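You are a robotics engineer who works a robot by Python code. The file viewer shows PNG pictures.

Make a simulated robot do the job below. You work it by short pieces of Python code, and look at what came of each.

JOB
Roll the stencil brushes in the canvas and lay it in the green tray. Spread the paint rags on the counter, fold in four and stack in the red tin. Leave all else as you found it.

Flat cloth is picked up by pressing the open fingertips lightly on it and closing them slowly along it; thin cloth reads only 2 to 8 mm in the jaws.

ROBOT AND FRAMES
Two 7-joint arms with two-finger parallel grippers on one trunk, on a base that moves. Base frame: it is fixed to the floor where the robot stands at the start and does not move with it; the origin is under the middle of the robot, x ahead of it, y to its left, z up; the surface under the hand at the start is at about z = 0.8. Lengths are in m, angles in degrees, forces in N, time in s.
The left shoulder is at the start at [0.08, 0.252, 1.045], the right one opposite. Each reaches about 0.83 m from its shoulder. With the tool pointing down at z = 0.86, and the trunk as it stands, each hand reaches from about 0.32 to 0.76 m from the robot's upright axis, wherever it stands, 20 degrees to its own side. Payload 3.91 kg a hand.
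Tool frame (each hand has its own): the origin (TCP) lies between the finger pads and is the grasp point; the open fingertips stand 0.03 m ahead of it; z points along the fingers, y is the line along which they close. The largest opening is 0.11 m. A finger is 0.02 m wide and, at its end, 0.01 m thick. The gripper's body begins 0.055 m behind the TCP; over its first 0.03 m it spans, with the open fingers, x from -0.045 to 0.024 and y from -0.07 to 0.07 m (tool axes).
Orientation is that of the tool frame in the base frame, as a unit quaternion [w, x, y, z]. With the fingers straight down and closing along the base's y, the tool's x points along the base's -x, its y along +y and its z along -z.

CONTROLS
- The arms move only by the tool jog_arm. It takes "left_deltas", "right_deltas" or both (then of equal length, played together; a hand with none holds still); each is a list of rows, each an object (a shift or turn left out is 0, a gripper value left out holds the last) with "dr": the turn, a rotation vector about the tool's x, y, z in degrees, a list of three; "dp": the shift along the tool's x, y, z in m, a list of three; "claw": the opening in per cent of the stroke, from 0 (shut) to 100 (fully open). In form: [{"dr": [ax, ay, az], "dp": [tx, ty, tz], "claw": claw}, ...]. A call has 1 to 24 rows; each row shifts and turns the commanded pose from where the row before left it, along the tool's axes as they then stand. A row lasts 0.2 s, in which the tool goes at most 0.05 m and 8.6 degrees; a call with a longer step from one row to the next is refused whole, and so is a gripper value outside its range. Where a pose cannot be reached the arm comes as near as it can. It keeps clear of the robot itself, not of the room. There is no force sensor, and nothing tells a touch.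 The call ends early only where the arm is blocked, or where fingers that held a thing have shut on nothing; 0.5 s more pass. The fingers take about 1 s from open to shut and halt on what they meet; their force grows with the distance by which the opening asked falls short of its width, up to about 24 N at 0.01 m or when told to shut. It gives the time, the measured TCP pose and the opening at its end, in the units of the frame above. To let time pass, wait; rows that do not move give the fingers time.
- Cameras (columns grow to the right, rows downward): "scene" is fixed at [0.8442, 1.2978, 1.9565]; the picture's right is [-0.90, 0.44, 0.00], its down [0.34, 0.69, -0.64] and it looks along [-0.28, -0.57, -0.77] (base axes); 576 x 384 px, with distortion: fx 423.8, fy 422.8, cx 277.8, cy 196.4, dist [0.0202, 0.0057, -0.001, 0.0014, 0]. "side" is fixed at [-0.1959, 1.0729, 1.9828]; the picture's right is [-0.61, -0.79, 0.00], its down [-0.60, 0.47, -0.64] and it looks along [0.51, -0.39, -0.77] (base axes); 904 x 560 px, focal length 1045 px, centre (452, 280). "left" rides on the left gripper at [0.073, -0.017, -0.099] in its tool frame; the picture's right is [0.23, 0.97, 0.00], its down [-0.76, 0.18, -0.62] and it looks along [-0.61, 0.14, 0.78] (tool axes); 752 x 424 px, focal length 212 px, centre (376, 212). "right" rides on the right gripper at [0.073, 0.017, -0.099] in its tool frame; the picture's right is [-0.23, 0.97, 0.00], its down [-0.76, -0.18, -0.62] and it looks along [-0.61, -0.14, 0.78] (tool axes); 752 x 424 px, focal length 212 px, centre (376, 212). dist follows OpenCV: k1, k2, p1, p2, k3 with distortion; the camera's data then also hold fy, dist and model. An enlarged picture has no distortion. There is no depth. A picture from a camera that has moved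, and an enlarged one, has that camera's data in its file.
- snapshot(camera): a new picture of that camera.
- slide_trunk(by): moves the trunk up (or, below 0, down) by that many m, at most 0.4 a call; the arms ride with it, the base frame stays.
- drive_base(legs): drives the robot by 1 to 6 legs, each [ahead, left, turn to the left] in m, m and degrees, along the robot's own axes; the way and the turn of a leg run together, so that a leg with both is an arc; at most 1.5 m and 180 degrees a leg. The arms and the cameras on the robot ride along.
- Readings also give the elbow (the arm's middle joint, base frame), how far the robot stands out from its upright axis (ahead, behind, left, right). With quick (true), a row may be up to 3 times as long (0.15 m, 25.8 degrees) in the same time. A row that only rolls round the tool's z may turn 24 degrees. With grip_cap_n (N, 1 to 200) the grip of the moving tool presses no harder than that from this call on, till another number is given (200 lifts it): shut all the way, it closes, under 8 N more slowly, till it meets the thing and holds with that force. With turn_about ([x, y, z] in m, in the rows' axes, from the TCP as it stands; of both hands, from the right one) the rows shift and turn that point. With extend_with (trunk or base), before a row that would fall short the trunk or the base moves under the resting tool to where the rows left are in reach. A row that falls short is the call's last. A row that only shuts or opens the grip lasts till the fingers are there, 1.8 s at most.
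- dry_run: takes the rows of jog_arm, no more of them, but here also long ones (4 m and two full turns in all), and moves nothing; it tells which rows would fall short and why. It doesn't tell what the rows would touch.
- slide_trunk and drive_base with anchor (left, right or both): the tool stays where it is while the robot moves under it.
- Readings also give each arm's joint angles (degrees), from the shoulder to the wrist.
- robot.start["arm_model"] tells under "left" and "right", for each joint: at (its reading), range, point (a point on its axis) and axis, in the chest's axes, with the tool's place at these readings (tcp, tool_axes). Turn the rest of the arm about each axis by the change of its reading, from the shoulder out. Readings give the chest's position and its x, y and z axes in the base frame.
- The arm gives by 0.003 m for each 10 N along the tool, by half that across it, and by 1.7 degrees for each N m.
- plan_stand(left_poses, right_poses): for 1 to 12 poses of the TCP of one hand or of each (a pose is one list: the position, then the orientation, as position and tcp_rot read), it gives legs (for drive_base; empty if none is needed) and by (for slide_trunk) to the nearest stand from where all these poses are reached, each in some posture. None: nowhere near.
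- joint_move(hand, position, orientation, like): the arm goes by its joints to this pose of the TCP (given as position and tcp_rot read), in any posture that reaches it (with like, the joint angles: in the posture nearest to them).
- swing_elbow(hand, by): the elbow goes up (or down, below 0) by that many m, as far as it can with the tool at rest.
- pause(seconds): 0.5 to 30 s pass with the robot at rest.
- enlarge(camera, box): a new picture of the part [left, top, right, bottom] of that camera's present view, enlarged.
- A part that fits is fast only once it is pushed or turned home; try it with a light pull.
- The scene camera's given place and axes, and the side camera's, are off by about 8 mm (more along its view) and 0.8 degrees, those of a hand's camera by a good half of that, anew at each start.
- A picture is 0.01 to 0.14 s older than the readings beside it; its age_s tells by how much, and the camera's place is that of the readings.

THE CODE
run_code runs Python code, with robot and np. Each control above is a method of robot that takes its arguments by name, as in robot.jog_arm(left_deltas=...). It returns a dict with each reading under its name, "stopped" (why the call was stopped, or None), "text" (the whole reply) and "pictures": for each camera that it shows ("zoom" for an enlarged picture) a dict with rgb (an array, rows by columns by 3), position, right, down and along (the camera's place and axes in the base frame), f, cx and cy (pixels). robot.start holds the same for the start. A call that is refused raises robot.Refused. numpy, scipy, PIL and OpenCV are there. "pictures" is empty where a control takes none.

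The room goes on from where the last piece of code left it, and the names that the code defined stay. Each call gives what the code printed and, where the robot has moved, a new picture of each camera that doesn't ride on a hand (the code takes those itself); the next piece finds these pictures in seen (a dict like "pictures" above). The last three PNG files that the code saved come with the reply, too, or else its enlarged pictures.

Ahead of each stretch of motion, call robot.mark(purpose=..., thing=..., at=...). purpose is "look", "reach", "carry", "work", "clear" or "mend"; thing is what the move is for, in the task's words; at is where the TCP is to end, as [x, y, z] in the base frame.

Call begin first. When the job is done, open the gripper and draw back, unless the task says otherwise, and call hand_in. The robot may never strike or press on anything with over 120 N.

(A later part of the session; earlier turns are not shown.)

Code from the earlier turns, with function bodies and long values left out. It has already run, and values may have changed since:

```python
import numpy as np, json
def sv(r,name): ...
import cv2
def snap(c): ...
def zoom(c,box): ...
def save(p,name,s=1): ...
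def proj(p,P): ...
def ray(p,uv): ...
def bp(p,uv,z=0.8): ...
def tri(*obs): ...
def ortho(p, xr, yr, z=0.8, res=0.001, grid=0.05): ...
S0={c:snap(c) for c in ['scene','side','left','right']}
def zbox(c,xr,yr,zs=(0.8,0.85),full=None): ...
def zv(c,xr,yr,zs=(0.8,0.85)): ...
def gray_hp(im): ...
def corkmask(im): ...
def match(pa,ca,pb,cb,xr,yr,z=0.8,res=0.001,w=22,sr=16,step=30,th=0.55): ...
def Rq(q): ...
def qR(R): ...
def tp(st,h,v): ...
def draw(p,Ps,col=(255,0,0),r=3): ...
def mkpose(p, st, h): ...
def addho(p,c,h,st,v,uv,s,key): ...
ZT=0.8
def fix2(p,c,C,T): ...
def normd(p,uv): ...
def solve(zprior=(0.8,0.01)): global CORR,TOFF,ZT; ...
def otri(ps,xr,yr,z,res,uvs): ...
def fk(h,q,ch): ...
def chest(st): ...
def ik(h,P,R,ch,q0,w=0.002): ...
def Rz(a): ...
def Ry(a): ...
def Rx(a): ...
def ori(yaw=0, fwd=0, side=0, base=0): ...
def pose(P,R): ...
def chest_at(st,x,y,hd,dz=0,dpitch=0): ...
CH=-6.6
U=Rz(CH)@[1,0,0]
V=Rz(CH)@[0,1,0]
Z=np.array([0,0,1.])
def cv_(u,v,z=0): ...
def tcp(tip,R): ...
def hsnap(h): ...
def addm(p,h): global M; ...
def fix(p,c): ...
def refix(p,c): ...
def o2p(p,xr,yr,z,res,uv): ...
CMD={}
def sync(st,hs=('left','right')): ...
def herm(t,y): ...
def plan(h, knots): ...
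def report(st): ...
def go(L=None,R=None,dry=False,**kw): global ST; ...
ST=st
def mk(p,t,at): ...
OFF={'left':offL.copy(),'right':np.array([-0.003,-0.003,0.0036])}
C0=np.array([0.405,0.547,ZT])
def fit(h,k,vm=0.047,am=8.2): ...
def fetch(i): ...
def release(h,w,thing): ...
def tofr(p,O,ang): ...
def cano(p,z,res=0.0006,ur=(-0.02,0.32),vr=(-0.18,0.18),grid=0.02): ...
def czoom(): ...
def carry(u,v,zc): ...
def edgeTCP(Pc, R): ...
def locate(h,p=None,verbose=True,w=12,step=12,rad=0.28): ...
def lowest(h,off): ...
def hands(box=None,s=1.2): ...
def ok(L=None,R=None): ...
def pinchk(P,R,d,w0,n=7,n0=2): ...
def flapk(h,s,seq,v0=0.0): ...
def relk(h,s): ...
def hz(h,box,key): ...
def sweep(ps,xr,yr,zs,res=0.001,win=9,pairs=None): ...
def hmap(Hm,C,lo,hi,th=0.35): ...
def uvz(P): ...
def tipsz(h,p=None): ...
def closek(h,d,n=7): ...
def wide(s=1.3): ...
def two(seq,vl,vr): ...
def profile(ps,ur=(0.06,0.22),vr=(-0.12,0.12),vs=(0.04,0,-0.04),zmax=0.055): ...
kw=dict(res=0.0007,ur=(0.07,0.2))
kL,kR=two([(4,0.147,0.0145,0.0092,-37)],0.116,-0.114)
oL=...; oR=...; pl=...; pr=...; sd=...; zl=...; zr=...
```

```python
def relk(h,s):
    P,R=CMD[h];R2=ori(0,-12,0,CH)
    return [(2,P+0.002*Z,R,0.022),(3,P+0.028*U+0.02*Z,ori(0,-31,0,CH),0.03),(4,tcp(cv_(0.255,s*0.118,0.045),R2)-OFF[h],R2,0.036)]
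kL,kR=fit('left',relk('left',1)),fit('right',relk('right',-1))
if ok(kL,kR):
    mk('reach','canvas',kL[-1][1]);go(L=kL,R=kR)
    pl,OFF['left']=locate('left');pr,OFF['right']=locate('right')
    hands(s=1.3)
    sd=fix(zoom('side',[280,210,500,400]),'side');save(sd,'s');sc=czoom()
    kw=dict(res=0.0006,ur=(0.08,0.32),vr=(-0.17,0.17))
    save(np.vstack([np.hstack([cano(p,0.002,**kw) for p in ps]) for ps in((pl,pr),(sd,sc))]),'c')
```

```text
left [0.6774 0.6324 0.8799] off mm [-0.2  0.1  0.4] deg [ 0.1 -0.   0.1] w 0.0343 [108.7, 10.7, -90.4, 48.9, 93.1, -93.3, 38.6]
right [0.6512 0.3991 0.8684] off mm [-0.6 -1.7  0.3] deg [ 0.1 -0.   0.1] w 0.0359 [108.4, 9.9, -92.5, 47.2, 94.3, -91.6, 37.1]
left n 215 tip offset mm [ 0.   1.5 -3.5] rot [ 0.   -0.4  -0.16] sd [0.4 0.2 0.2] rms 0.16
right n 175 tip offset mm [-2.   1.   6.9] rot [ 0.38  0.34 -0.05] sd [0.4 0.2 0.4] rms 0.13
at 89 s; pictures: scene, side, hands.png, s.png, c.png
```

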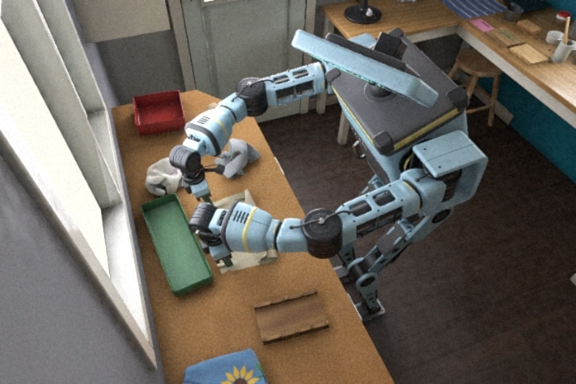

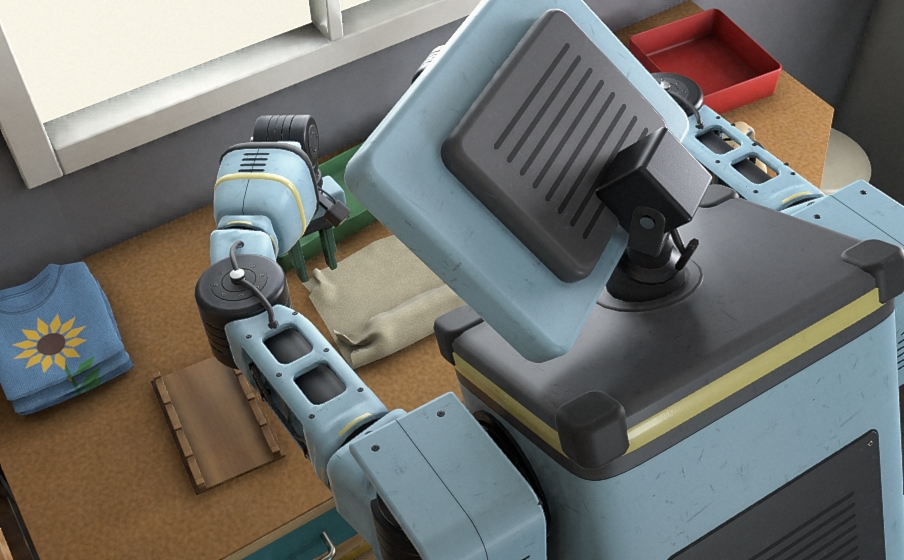

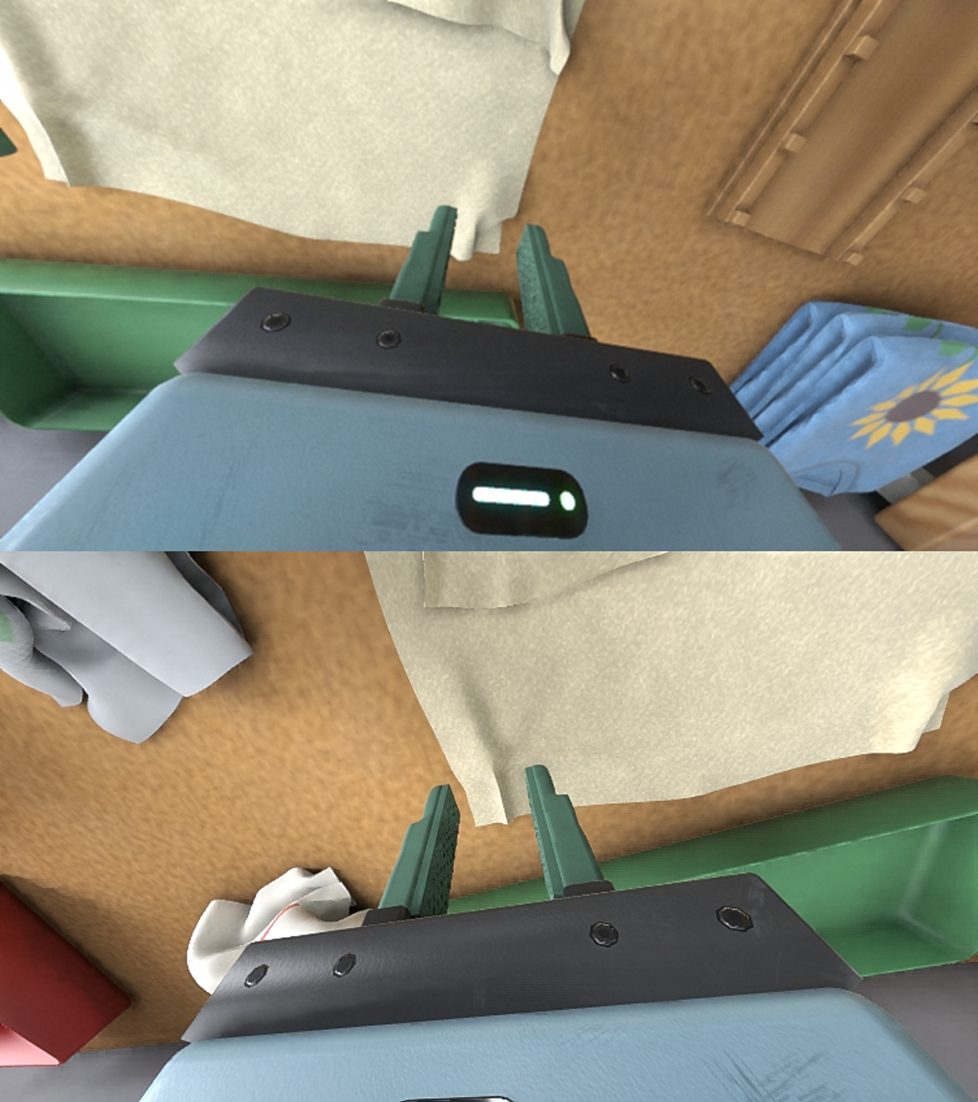

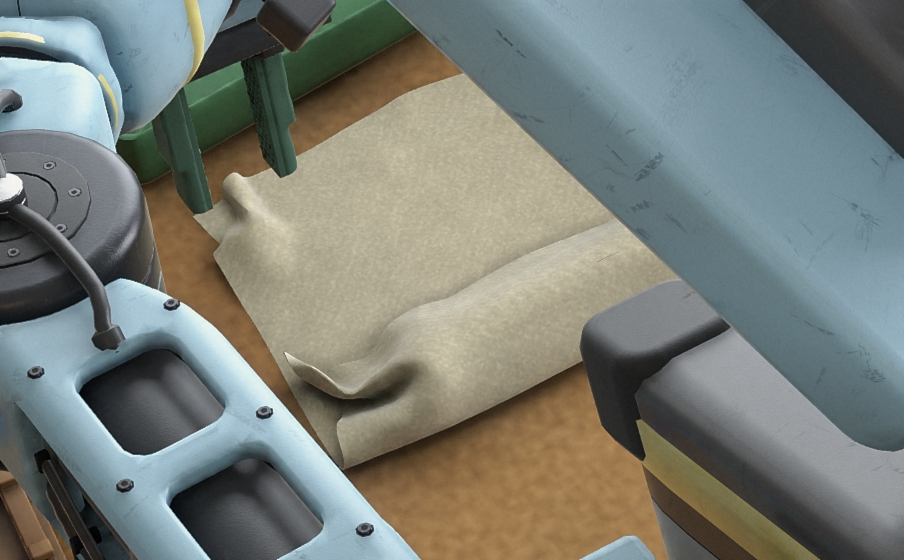

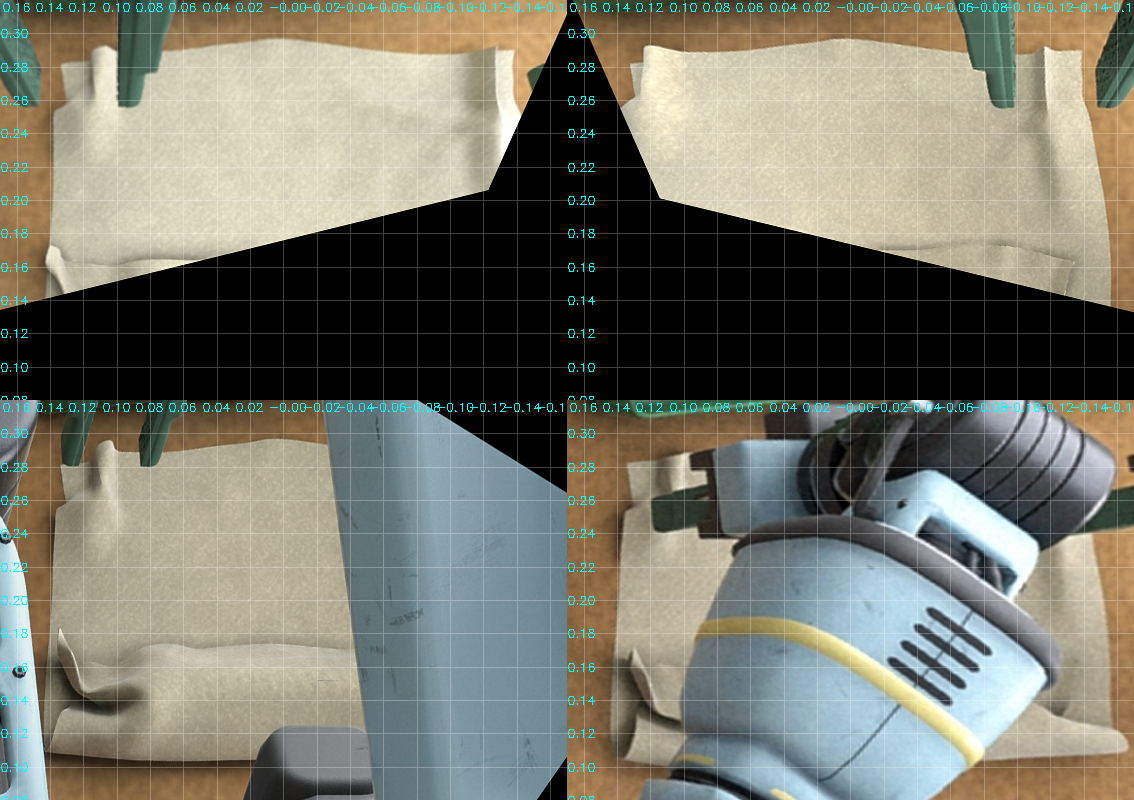

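```python
Rf=ori(0,-2,0,CH)
PL=tcp(cv_(0.282,0.108,0.0012),Rf)-OFF['left']-[0,0,0.0003];PR=tcp(cv_(0.286,-0.111,0.0012),Rf)-OFF['right']+[0,0.0017,-0.0002]
kL=[(3,PL+0.018*Z,Rf,0.03)]+pinchk(PL,Rf,-0.008*V,0.03,n=6,n0=3);kR=[(3,PR+0.018*Z,Rf,0.03)]+pinchk(PR,Rf,0.008*V,0.03,n=6,n0=3)
if ok(kL,kR):
    mk('work','canvas',kL[-2][1]);go(L=kL,R=kR)
    hands([256,90,496,225])
```

```text
left [0.6975 0.6134 0.8369] off mm [-0.1  1.1  1.3] deg [-0.  -0.3 -0.1] w 0.002 [106.5, 9.4, -93.8, 49.8, 87.2, -81.0, 40.9]
right [0.6791 0.4103 0.8262] off mm [-1.2 -2.1  0.9] deg [-0.2  0.1  0.2] w 0.0018 [106.4, 7.2, -96.3, 44.7, 89.6, -79.6, 37.6]
at 93 s; pictures: scene, side, hands.png
```

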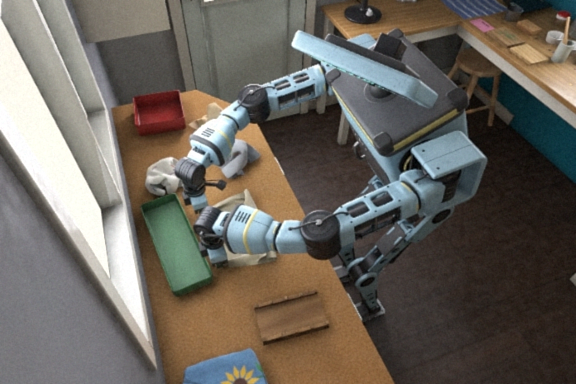

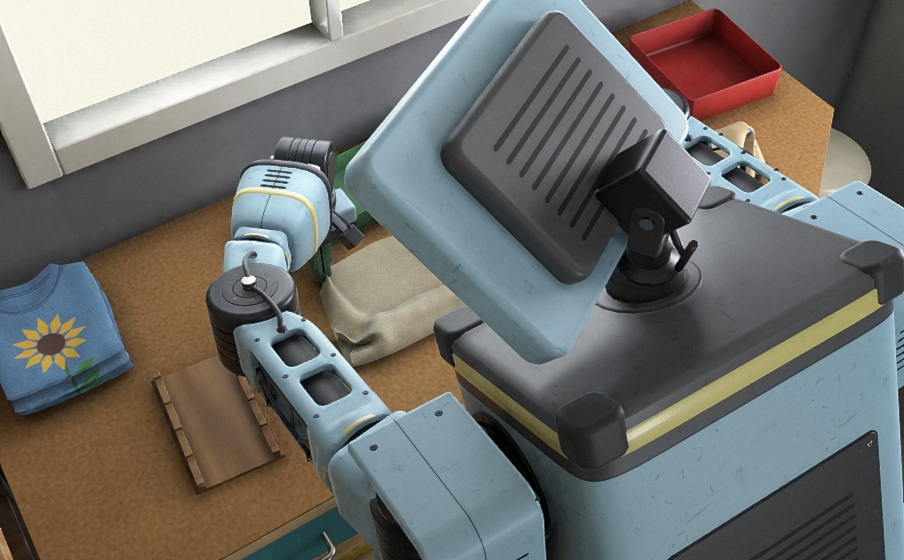

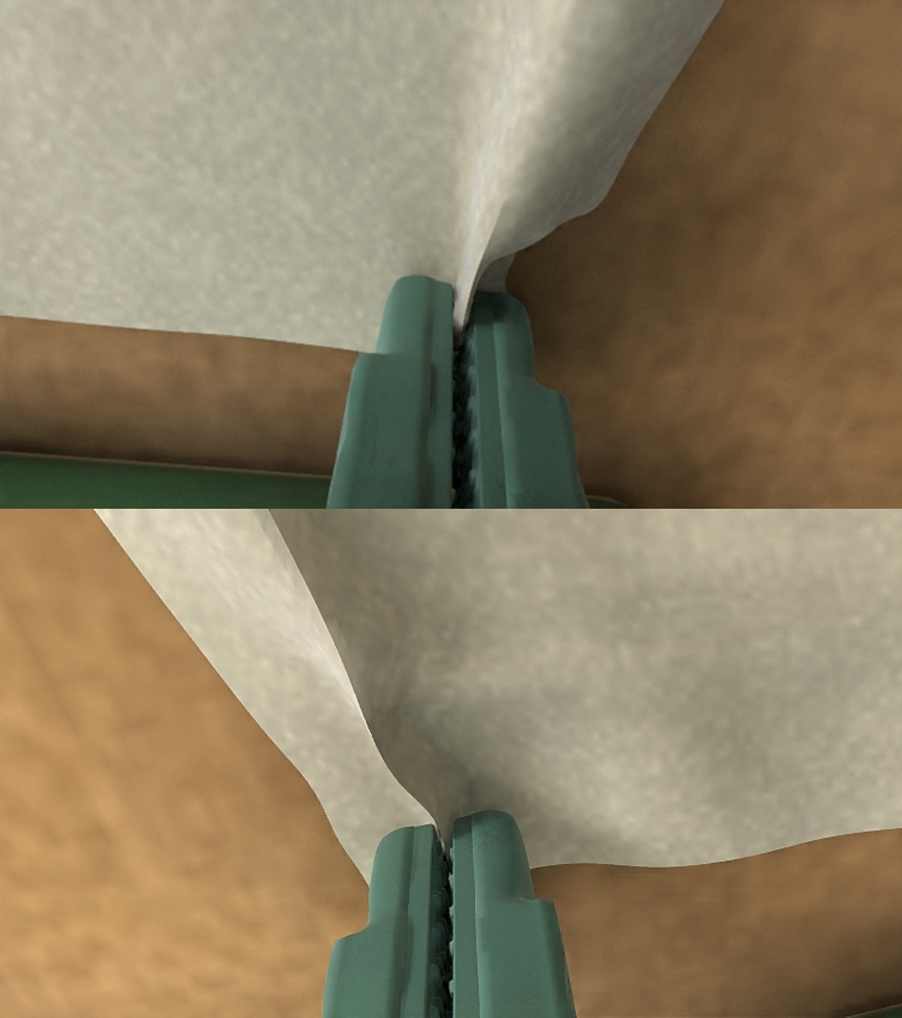

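```python
def heel(seq,vl,vr,hs=1):
    kL=[];kR=[]
    for n,u,dv,z,fw in seq:
        R=ori(0,fw,0,CH);d=-0.01*hs*R[:,0]
        kL.append((n,tcp(cv_(u,vl+dv,z)+d,R)-OFF['left'],R,None));kR.append((n,tcp(cv_(u,vr-dv,z)+d,R)-OFF['right'],R,None))
    return kL,kR
OFF['left']=np.array([-0.0015,0.0,-0.003]);OFF['right']=np.array([-0.0022,-0.0015,0.0063])
kL,kR=heel([(3,0.262,0.002,0.035,4),(2,0.225,0.004,0.080,13),(3,0.165,0.004,0.102,24)],0.101,-0.103)
if ok(kL,kR):
    mk('work','canvas',kL[-1][1]);go(L=kL,R=kR)
    save(np.vstack([zoom('left',[40,0,480,220])['rgb'],zoom('right',[272,0,712,220])['rgb']]),'hands',1.3)
    sc=czoom();save(sc,'c',1.6);save(cano(sc,0.015,0.0004,(0.06,0.2)),'o')
```

```text
left [0.5793 0.6335 0.9379] off mm [-0.1  0.8  0.2] deg [-0.1  0.1  0.1] w 0.002 [117.8, 32.3, -97.6, 113.7, 64.5, -80.3, 85.2]
right [0.5546 0.4214 0.9285] off mm [-1.2 -2.2  0.1] deg [-0. -0.  0.] w 0.0018 [119.5, 31.6, -101.3, 113.2, 64.6, -77.3, 86.0]
at 95 s; pictures: scene, side, hands.png, c.png, o.png
```

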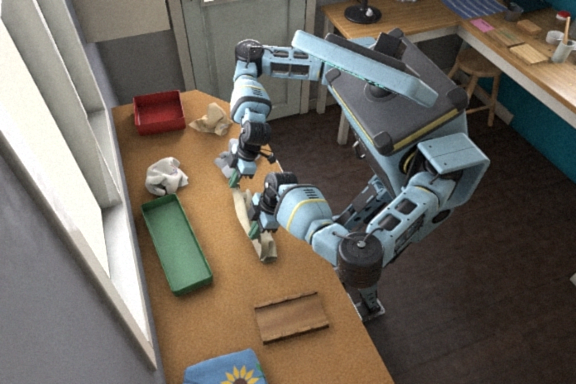

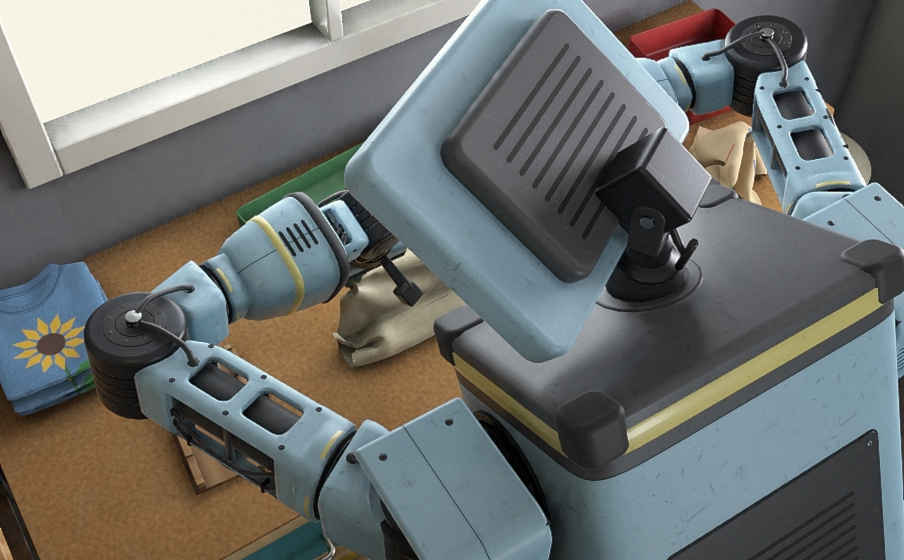

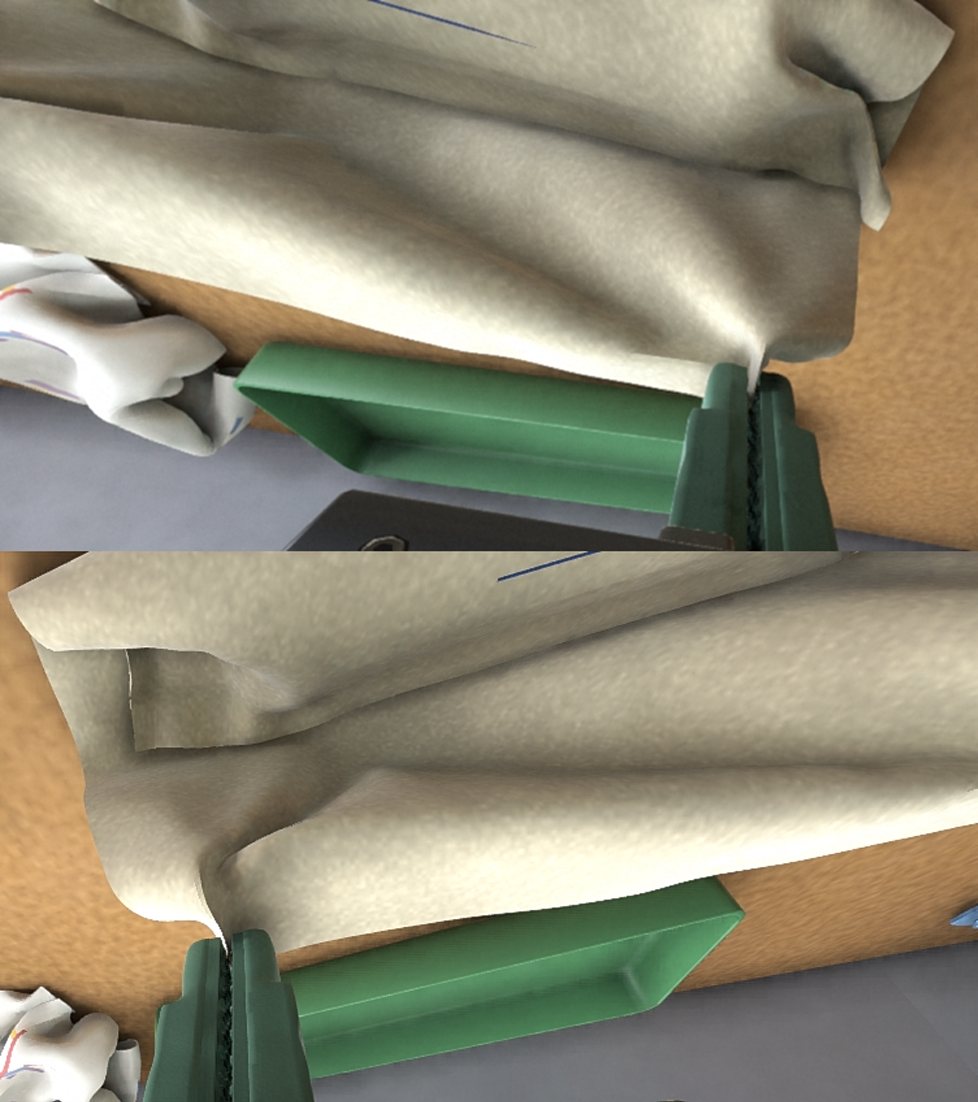

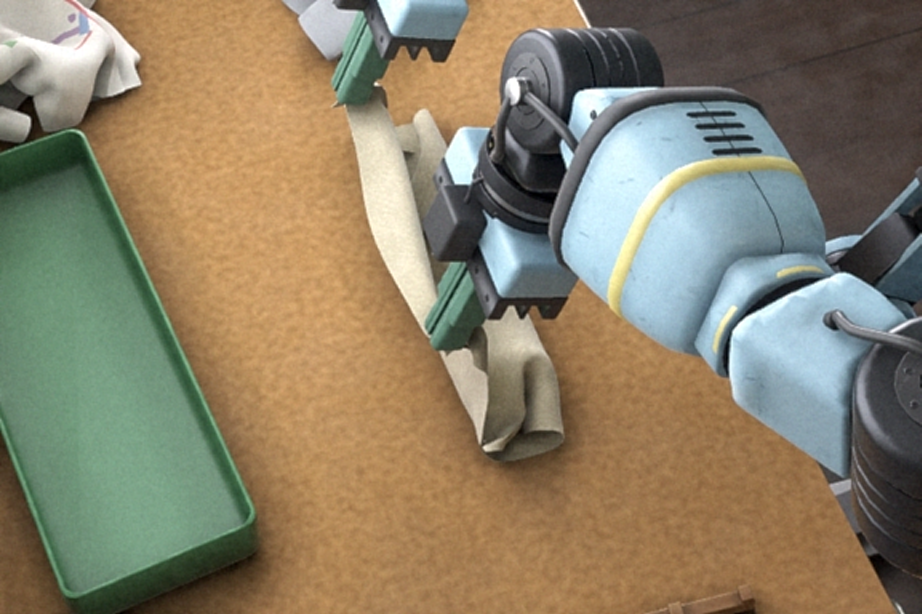

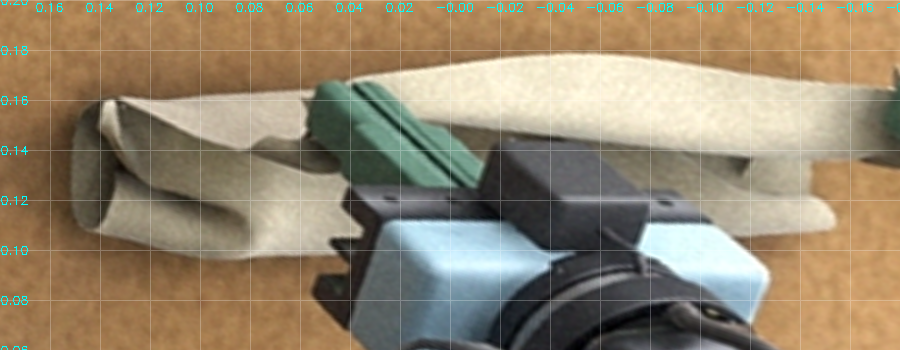

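```python
OFF['left']=np.array([-0.003,-0.002,-0.0025]);OFF['right']=np.array([-0.0016,-0.003,0.0058])
kL,kR=heel([(3,0.128,0.008,0.095,31),(2,0.095,0.009,0.076,38),(3,0.078,0.009,0.045,45)],0.101,-0.103)
if ok(kL,kR):
    mk('work','canvas',kL[-1][1]);go(L=kL,R=kR)
    wide();sc=czoom();save(sc,'c',1.6);save(cano(sc,0.025,0.0004,(0.04,0.2)),'o')
```

```text
left [0.4838 0.6492 0.878 ] off mm [-0.3 -1.7  1. ] deg [-0.2  0.3 -0.3] w 0.002 [108.6, 31.3, -112.5, 137.2, 24.0, -94.3, 113.2]
right [0.4562 0.4306 0.8698] off mm [-1.  -0.8  1.1] deg [0.5 0.  0.3] w 0.0018 [109.8, 29.9, -115.5, 136.6, 23.1, -93.1, 115.5]
at 97 s; pictures: scene, side, hands.png, c.png, o.png
```

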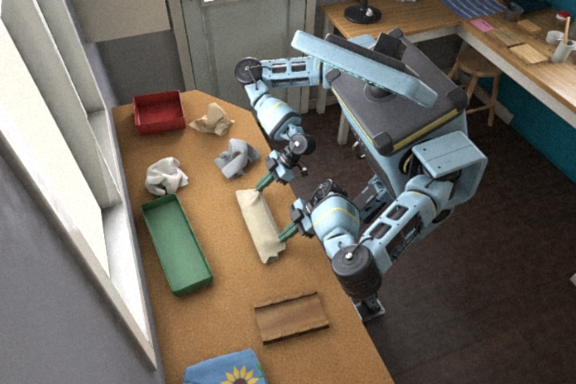

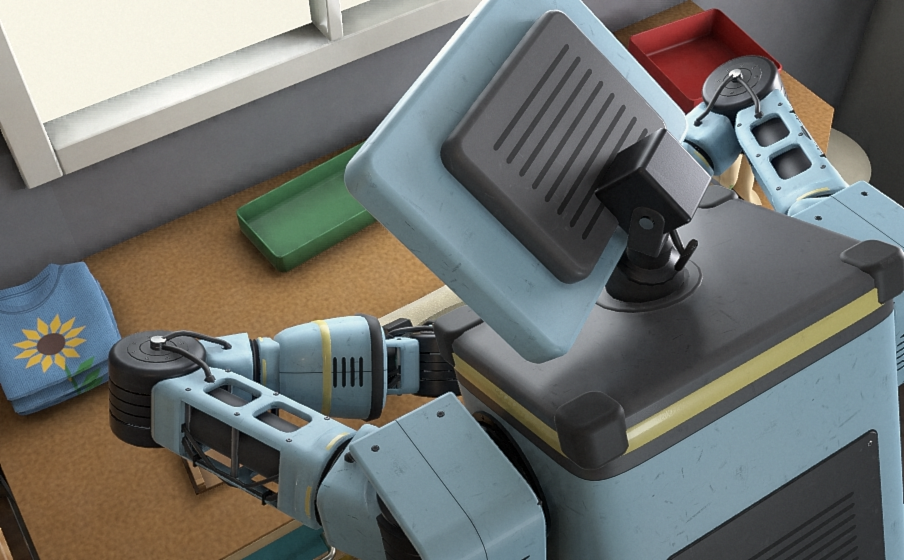

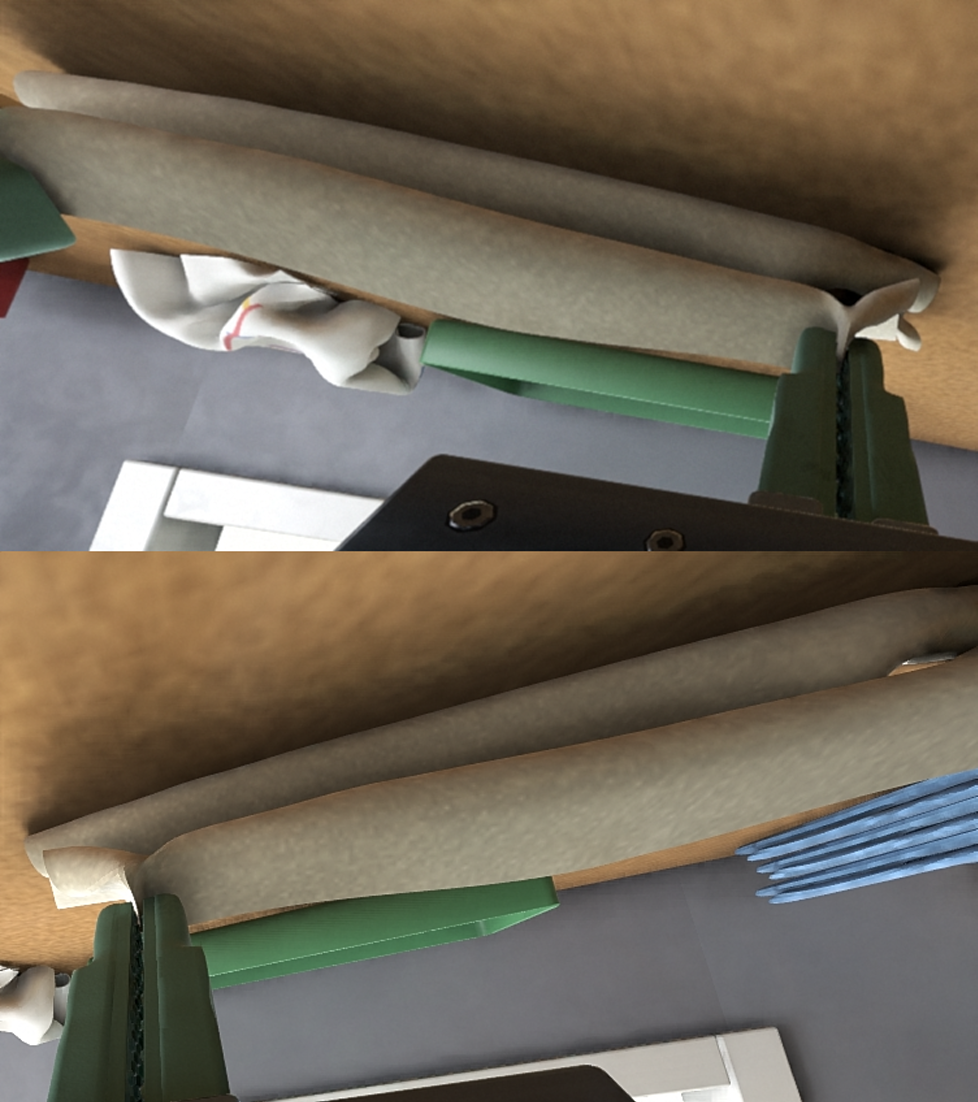

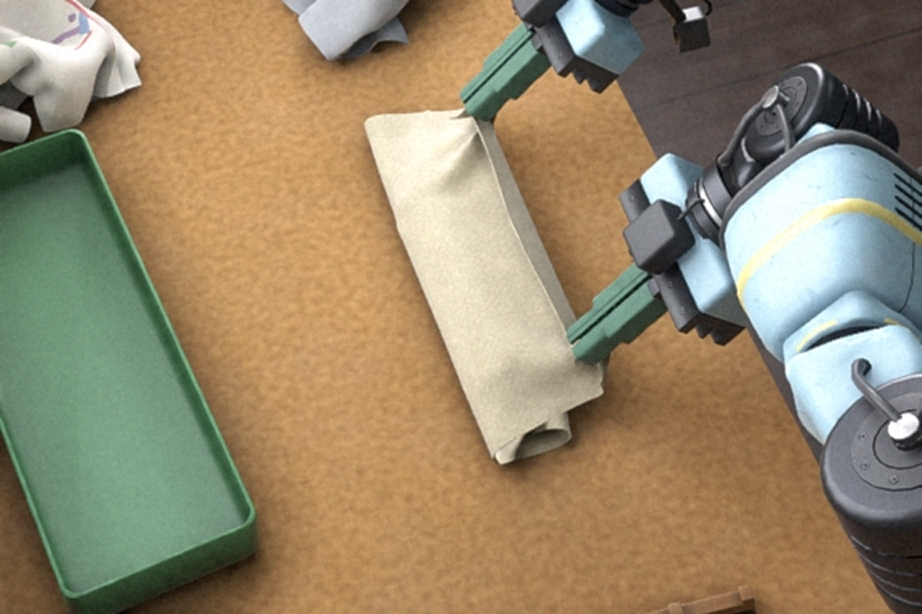

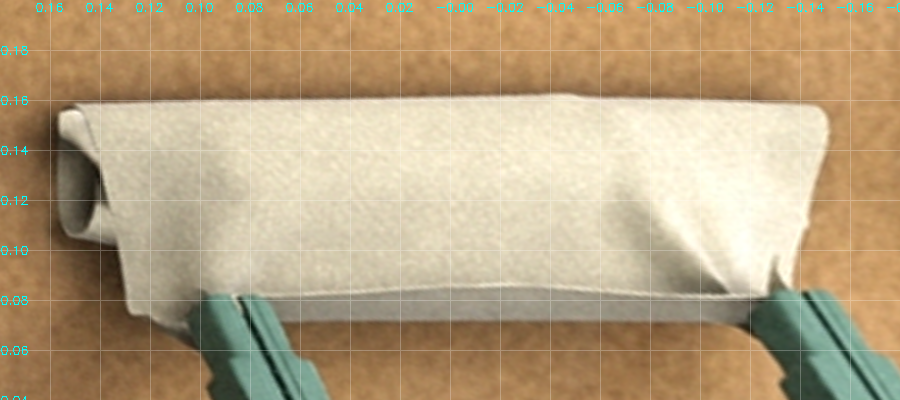

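```python
def relk(h,s):
    P,R=CMD[h]
    return [(2,P-0.006*Z-0.002*s*V,R,None),(2,P-0.008*Z-0.002*U,R,0.028),(4,P-0.025*U+0.012*Z+s*0.008*V,ori(0,32,0,CH),0.04)]
kL,kR=fit('left',relk('left',1)),fit('right',relk('right',-1))
if ok(kL,kR):
    mk('clear','canvas',kL[-1][1]);go(L=kL,R=kR)
    wide();sc=czoom();save(sc,'c',1.6);save(np.vstack([cano(sc,z,0.0004,(0.04,0.2)) for z in(0.003,0.025)]),'o')
```

```text
left [0.46   0.6619 0.8888] off mm [-0.2  0.1 -0.2] deg [-0.  -0.2 -0.1] w 0.0398 [111.0, 34.8, -106.9, 139.7, 41.3, -90.9, 109.4]
right [0.4308 0.4245 0.8813] off mm [-0.6 -1.8  0.6] deg [-0.   0.1  0. ] w 0.0405 [112.6, 33.2, -109.9, 138.9, 41.1, -89.2, 111.3]
at 99 s; pictures: scene, side, hands.png, c.png, o.png
```

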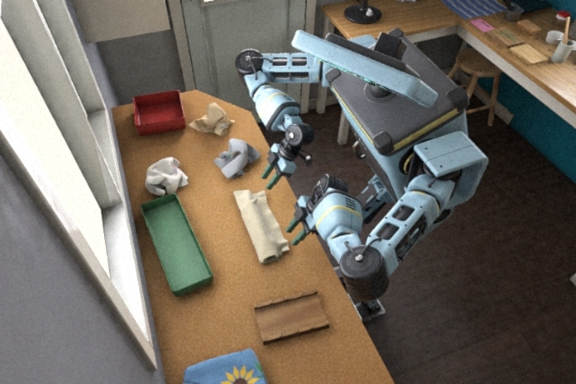

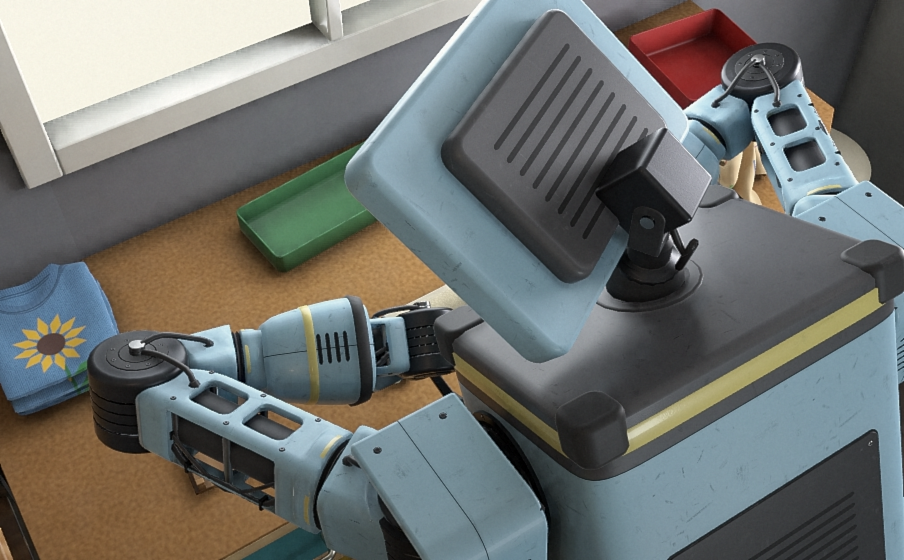

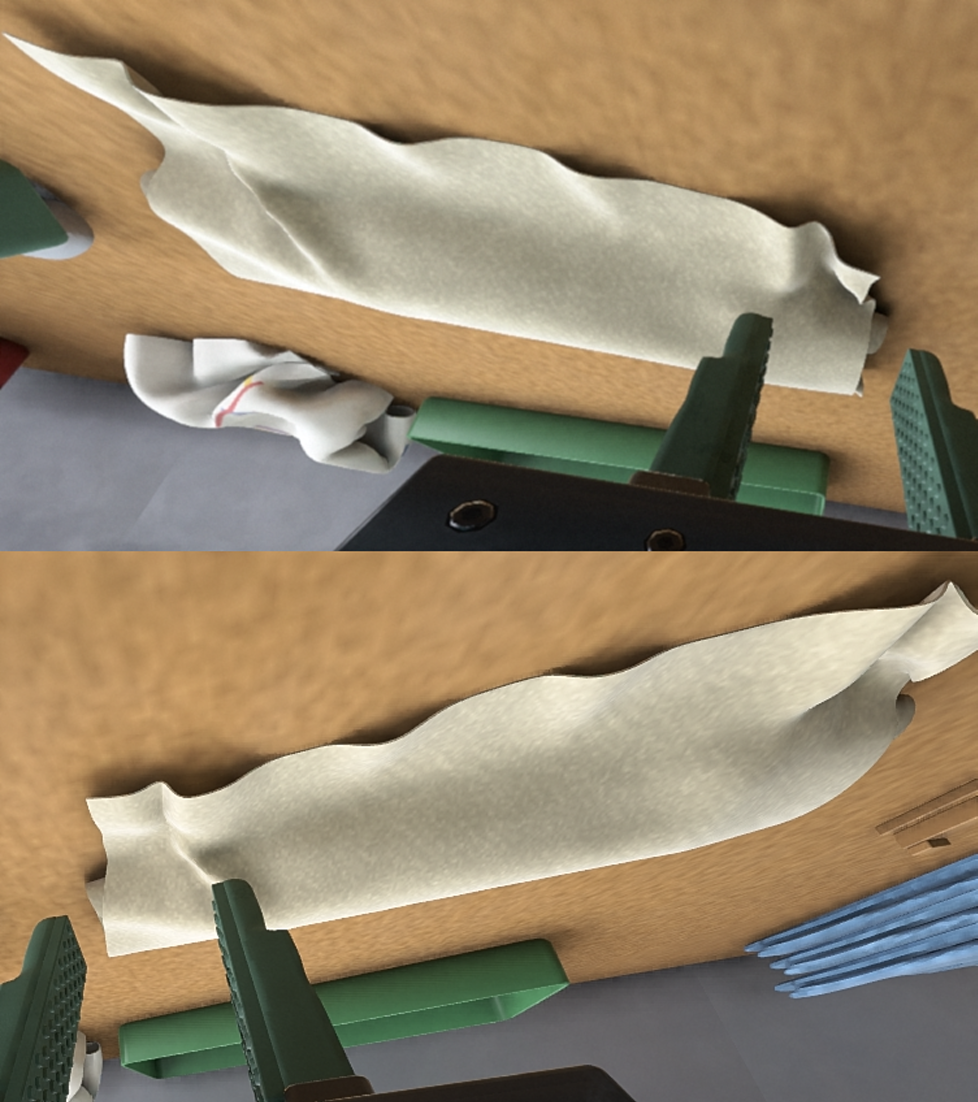

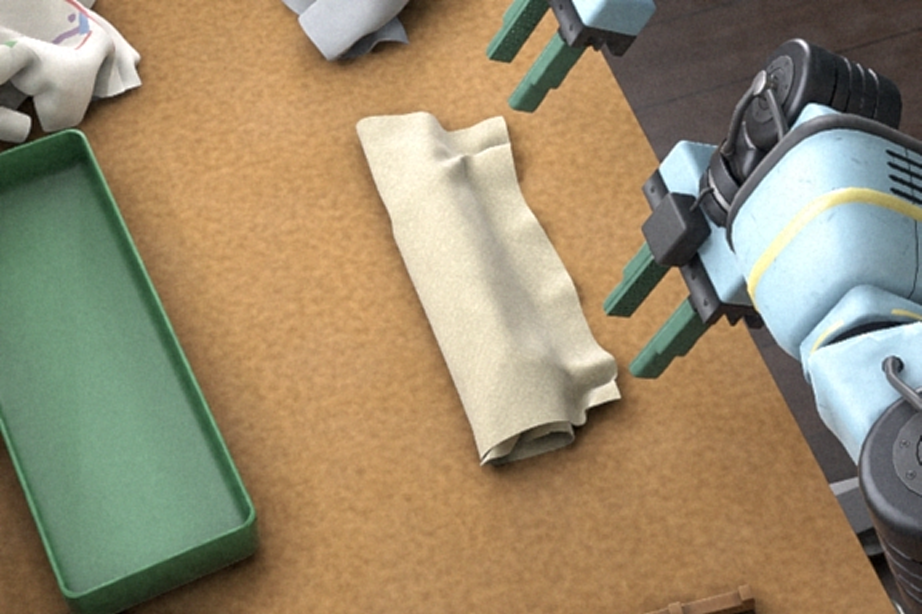

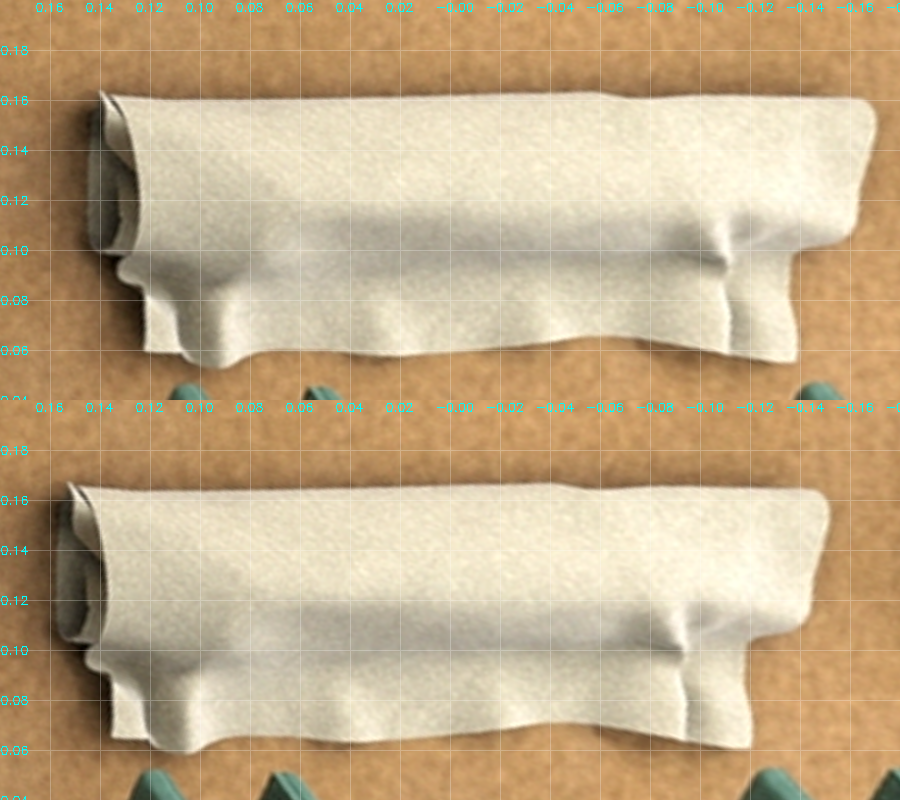

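```python
ws=fix(zoom('side',[0,0,560,300]),'side');wc=fix(zoom('scene',[60,120,240,380]),'scene')
save(ws,'ws');save(wc,'wc',1.6)
xr,yr=(0.3,0.95),(-0.35,0.35)
a=zv('scene',xr,yr);save(np.hstack([ortho(a,xr,yr,ZT,0.001),ortho(fix(S0['side'],'side'),xr,yr,ZT,0.001)]),'o')
```

```text
at 99 s; pictures: ws.png, wc.png, o.png
```

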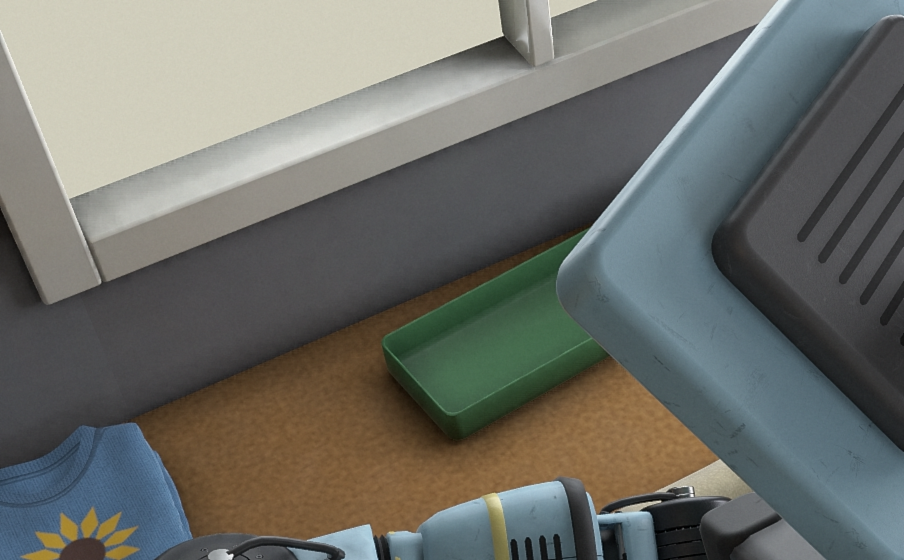

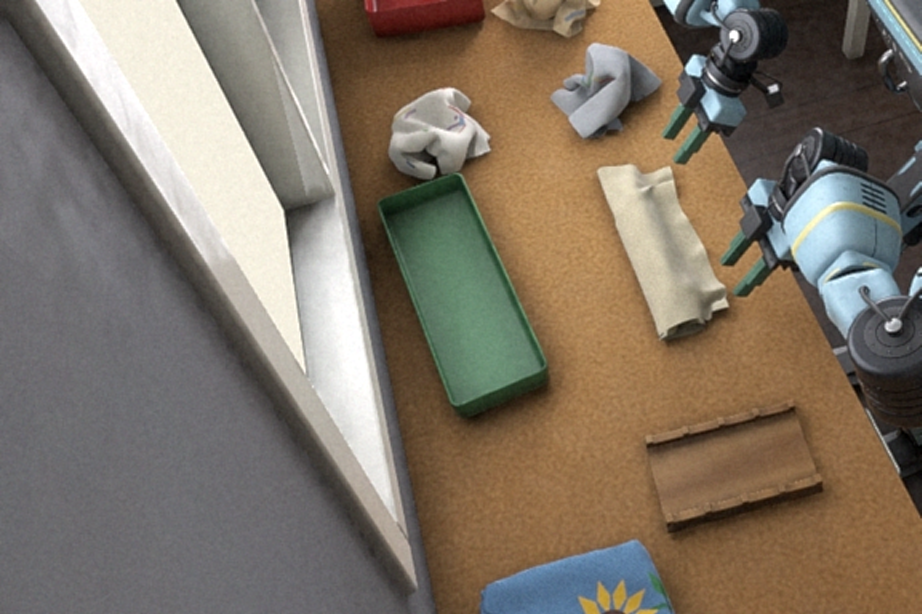

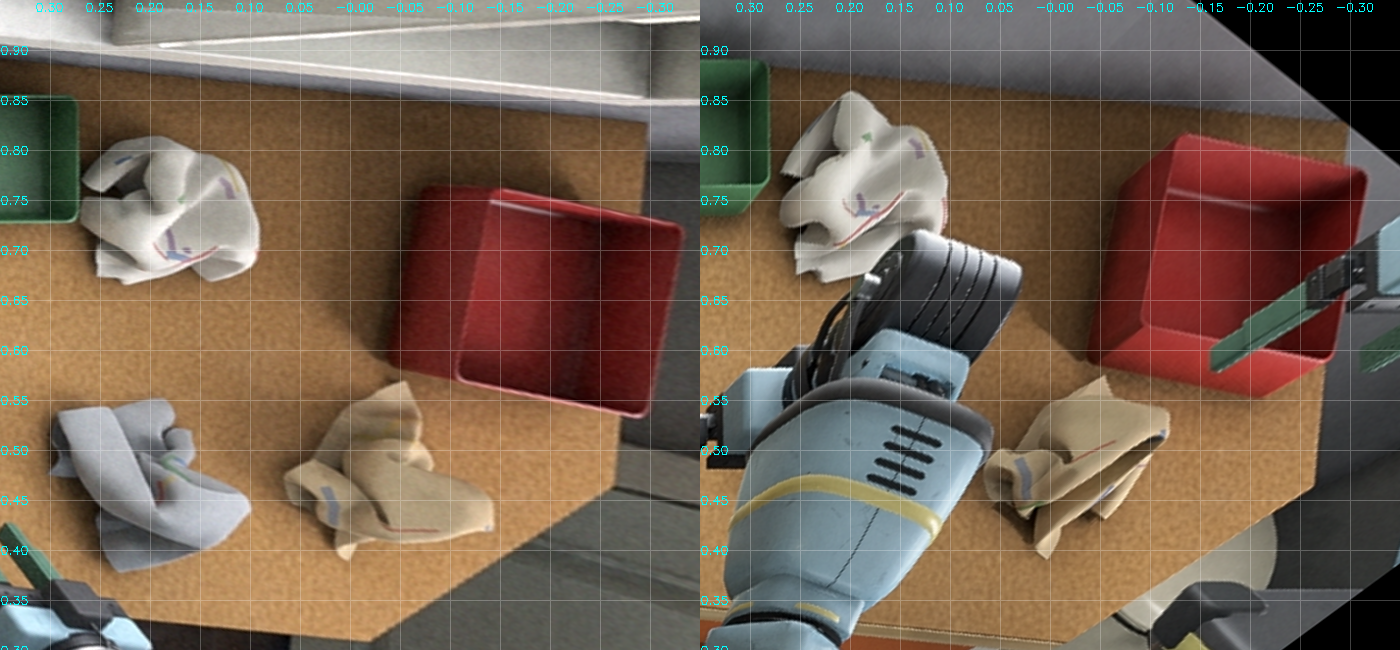

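```python
Rg=ori(-90,0,0,CH)
Pg=tcp(cv_(0.131,0.005,0.075),Rg)-np.array([-0.002,-0.002,-0.003])
kL=fit('left',[(4,CMD['left'][0]+0.03*U+0.025*Z-0.02*V,ori(-25,20,0,CH),0.06),(9,Pg,Rg,0.088)])
Rw=ori(0,8,0,CH)
kR=fit('right',[(9,tcp(np.array([0.47,0.37,ZT+0.16]),Rw),Rw,0.05)])
if ok(kL,kR):
    mk('reach','canvas roll',Pg);go(L=kL,R=kR)
    bx,by,bh=ST['robot x, y, heading']
    def legto(x,y,hd):
        bx,by,bh=ST['robot x, y, heading']
        l=Rz(-(bh+(hd-bh)/2))[:2,:2]@np.array([x-bx,y-by]);return [float(l[0]),float(l[1]),float(hd-bh)]
    leg=legto(0.07,0.27,-5);print(leg)
    st=robot.drive_base(legs=[leg],anchor='left');ST=st;print(st['text']);sync(st)
    pl,OFF['left']=locate('left');pr,OFF['right']=locate('right')
    hands(s=1.3)
```

```text
left [0.5372 0.5391 0.9093] off mm [-0.5  0.2  0.1] deg [-0.1  0.1  0.1] w 0.0891 [118.9, 13.2, -101.1, 92.3, 92.4, -79.4, -11.1]
right [0.4649 0.369  0.9906] off mm [-1.  -1.5 -0.3] deg [ 0.2 -0.2 -0. ] w 0.0504 [126.5, 44.9, -95.3, 124.3, 89.4, -85.8, 79.3]
[0.04336405353987696, -0.3167110652638942, 1.9000000000000004]
t: 109.5
left_position: [0.5388, 0.5434, 0.9093]
left_tcp_rot: [0.001, 0.747, 0.665, 0.002]
left_grip_width: 0.0891
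left_joint angles: [122.4, 62.9, -105.5, 116.6, 87.8, -79.7, -38.1]
left_elbow: [0.3551, 0.786, 1.155]
right_position: [0.4819, 0.0675, 0.9906]
right_tcp_rot: [0.07, 0.044, 0.997, -0.001]
right_grip_width: 0.0504
right_joint angles: [126.6, 44.9, -95.2, 124.3, 89.5, -85.9, 79.3]
right_elbow: [0.341, -0.2179, 1.187]
trunk travel left (down, up): [-0.406, 0.108]
robot x, y, heading: [0.0685, 0.2752, -4.9]
stands out: [0.5, 0.29, 0.61, 0.53]
chest position: [0.1128, 0.2705, 1.1522]
chest axes: [[0.8938, -0.0798, -0.4413], [0.089, 0.996, 0.0002], [0.4395, -0.0395, 0.8974]]
few matches 0
right n 555 tip offset mm [-1.4  1.5  4.7] rot [-0.07  0.03 -0.01] sd [0.1 0.2 0.1] rms 0.15
at 109 s; pictures: scene, side, hands.png
```

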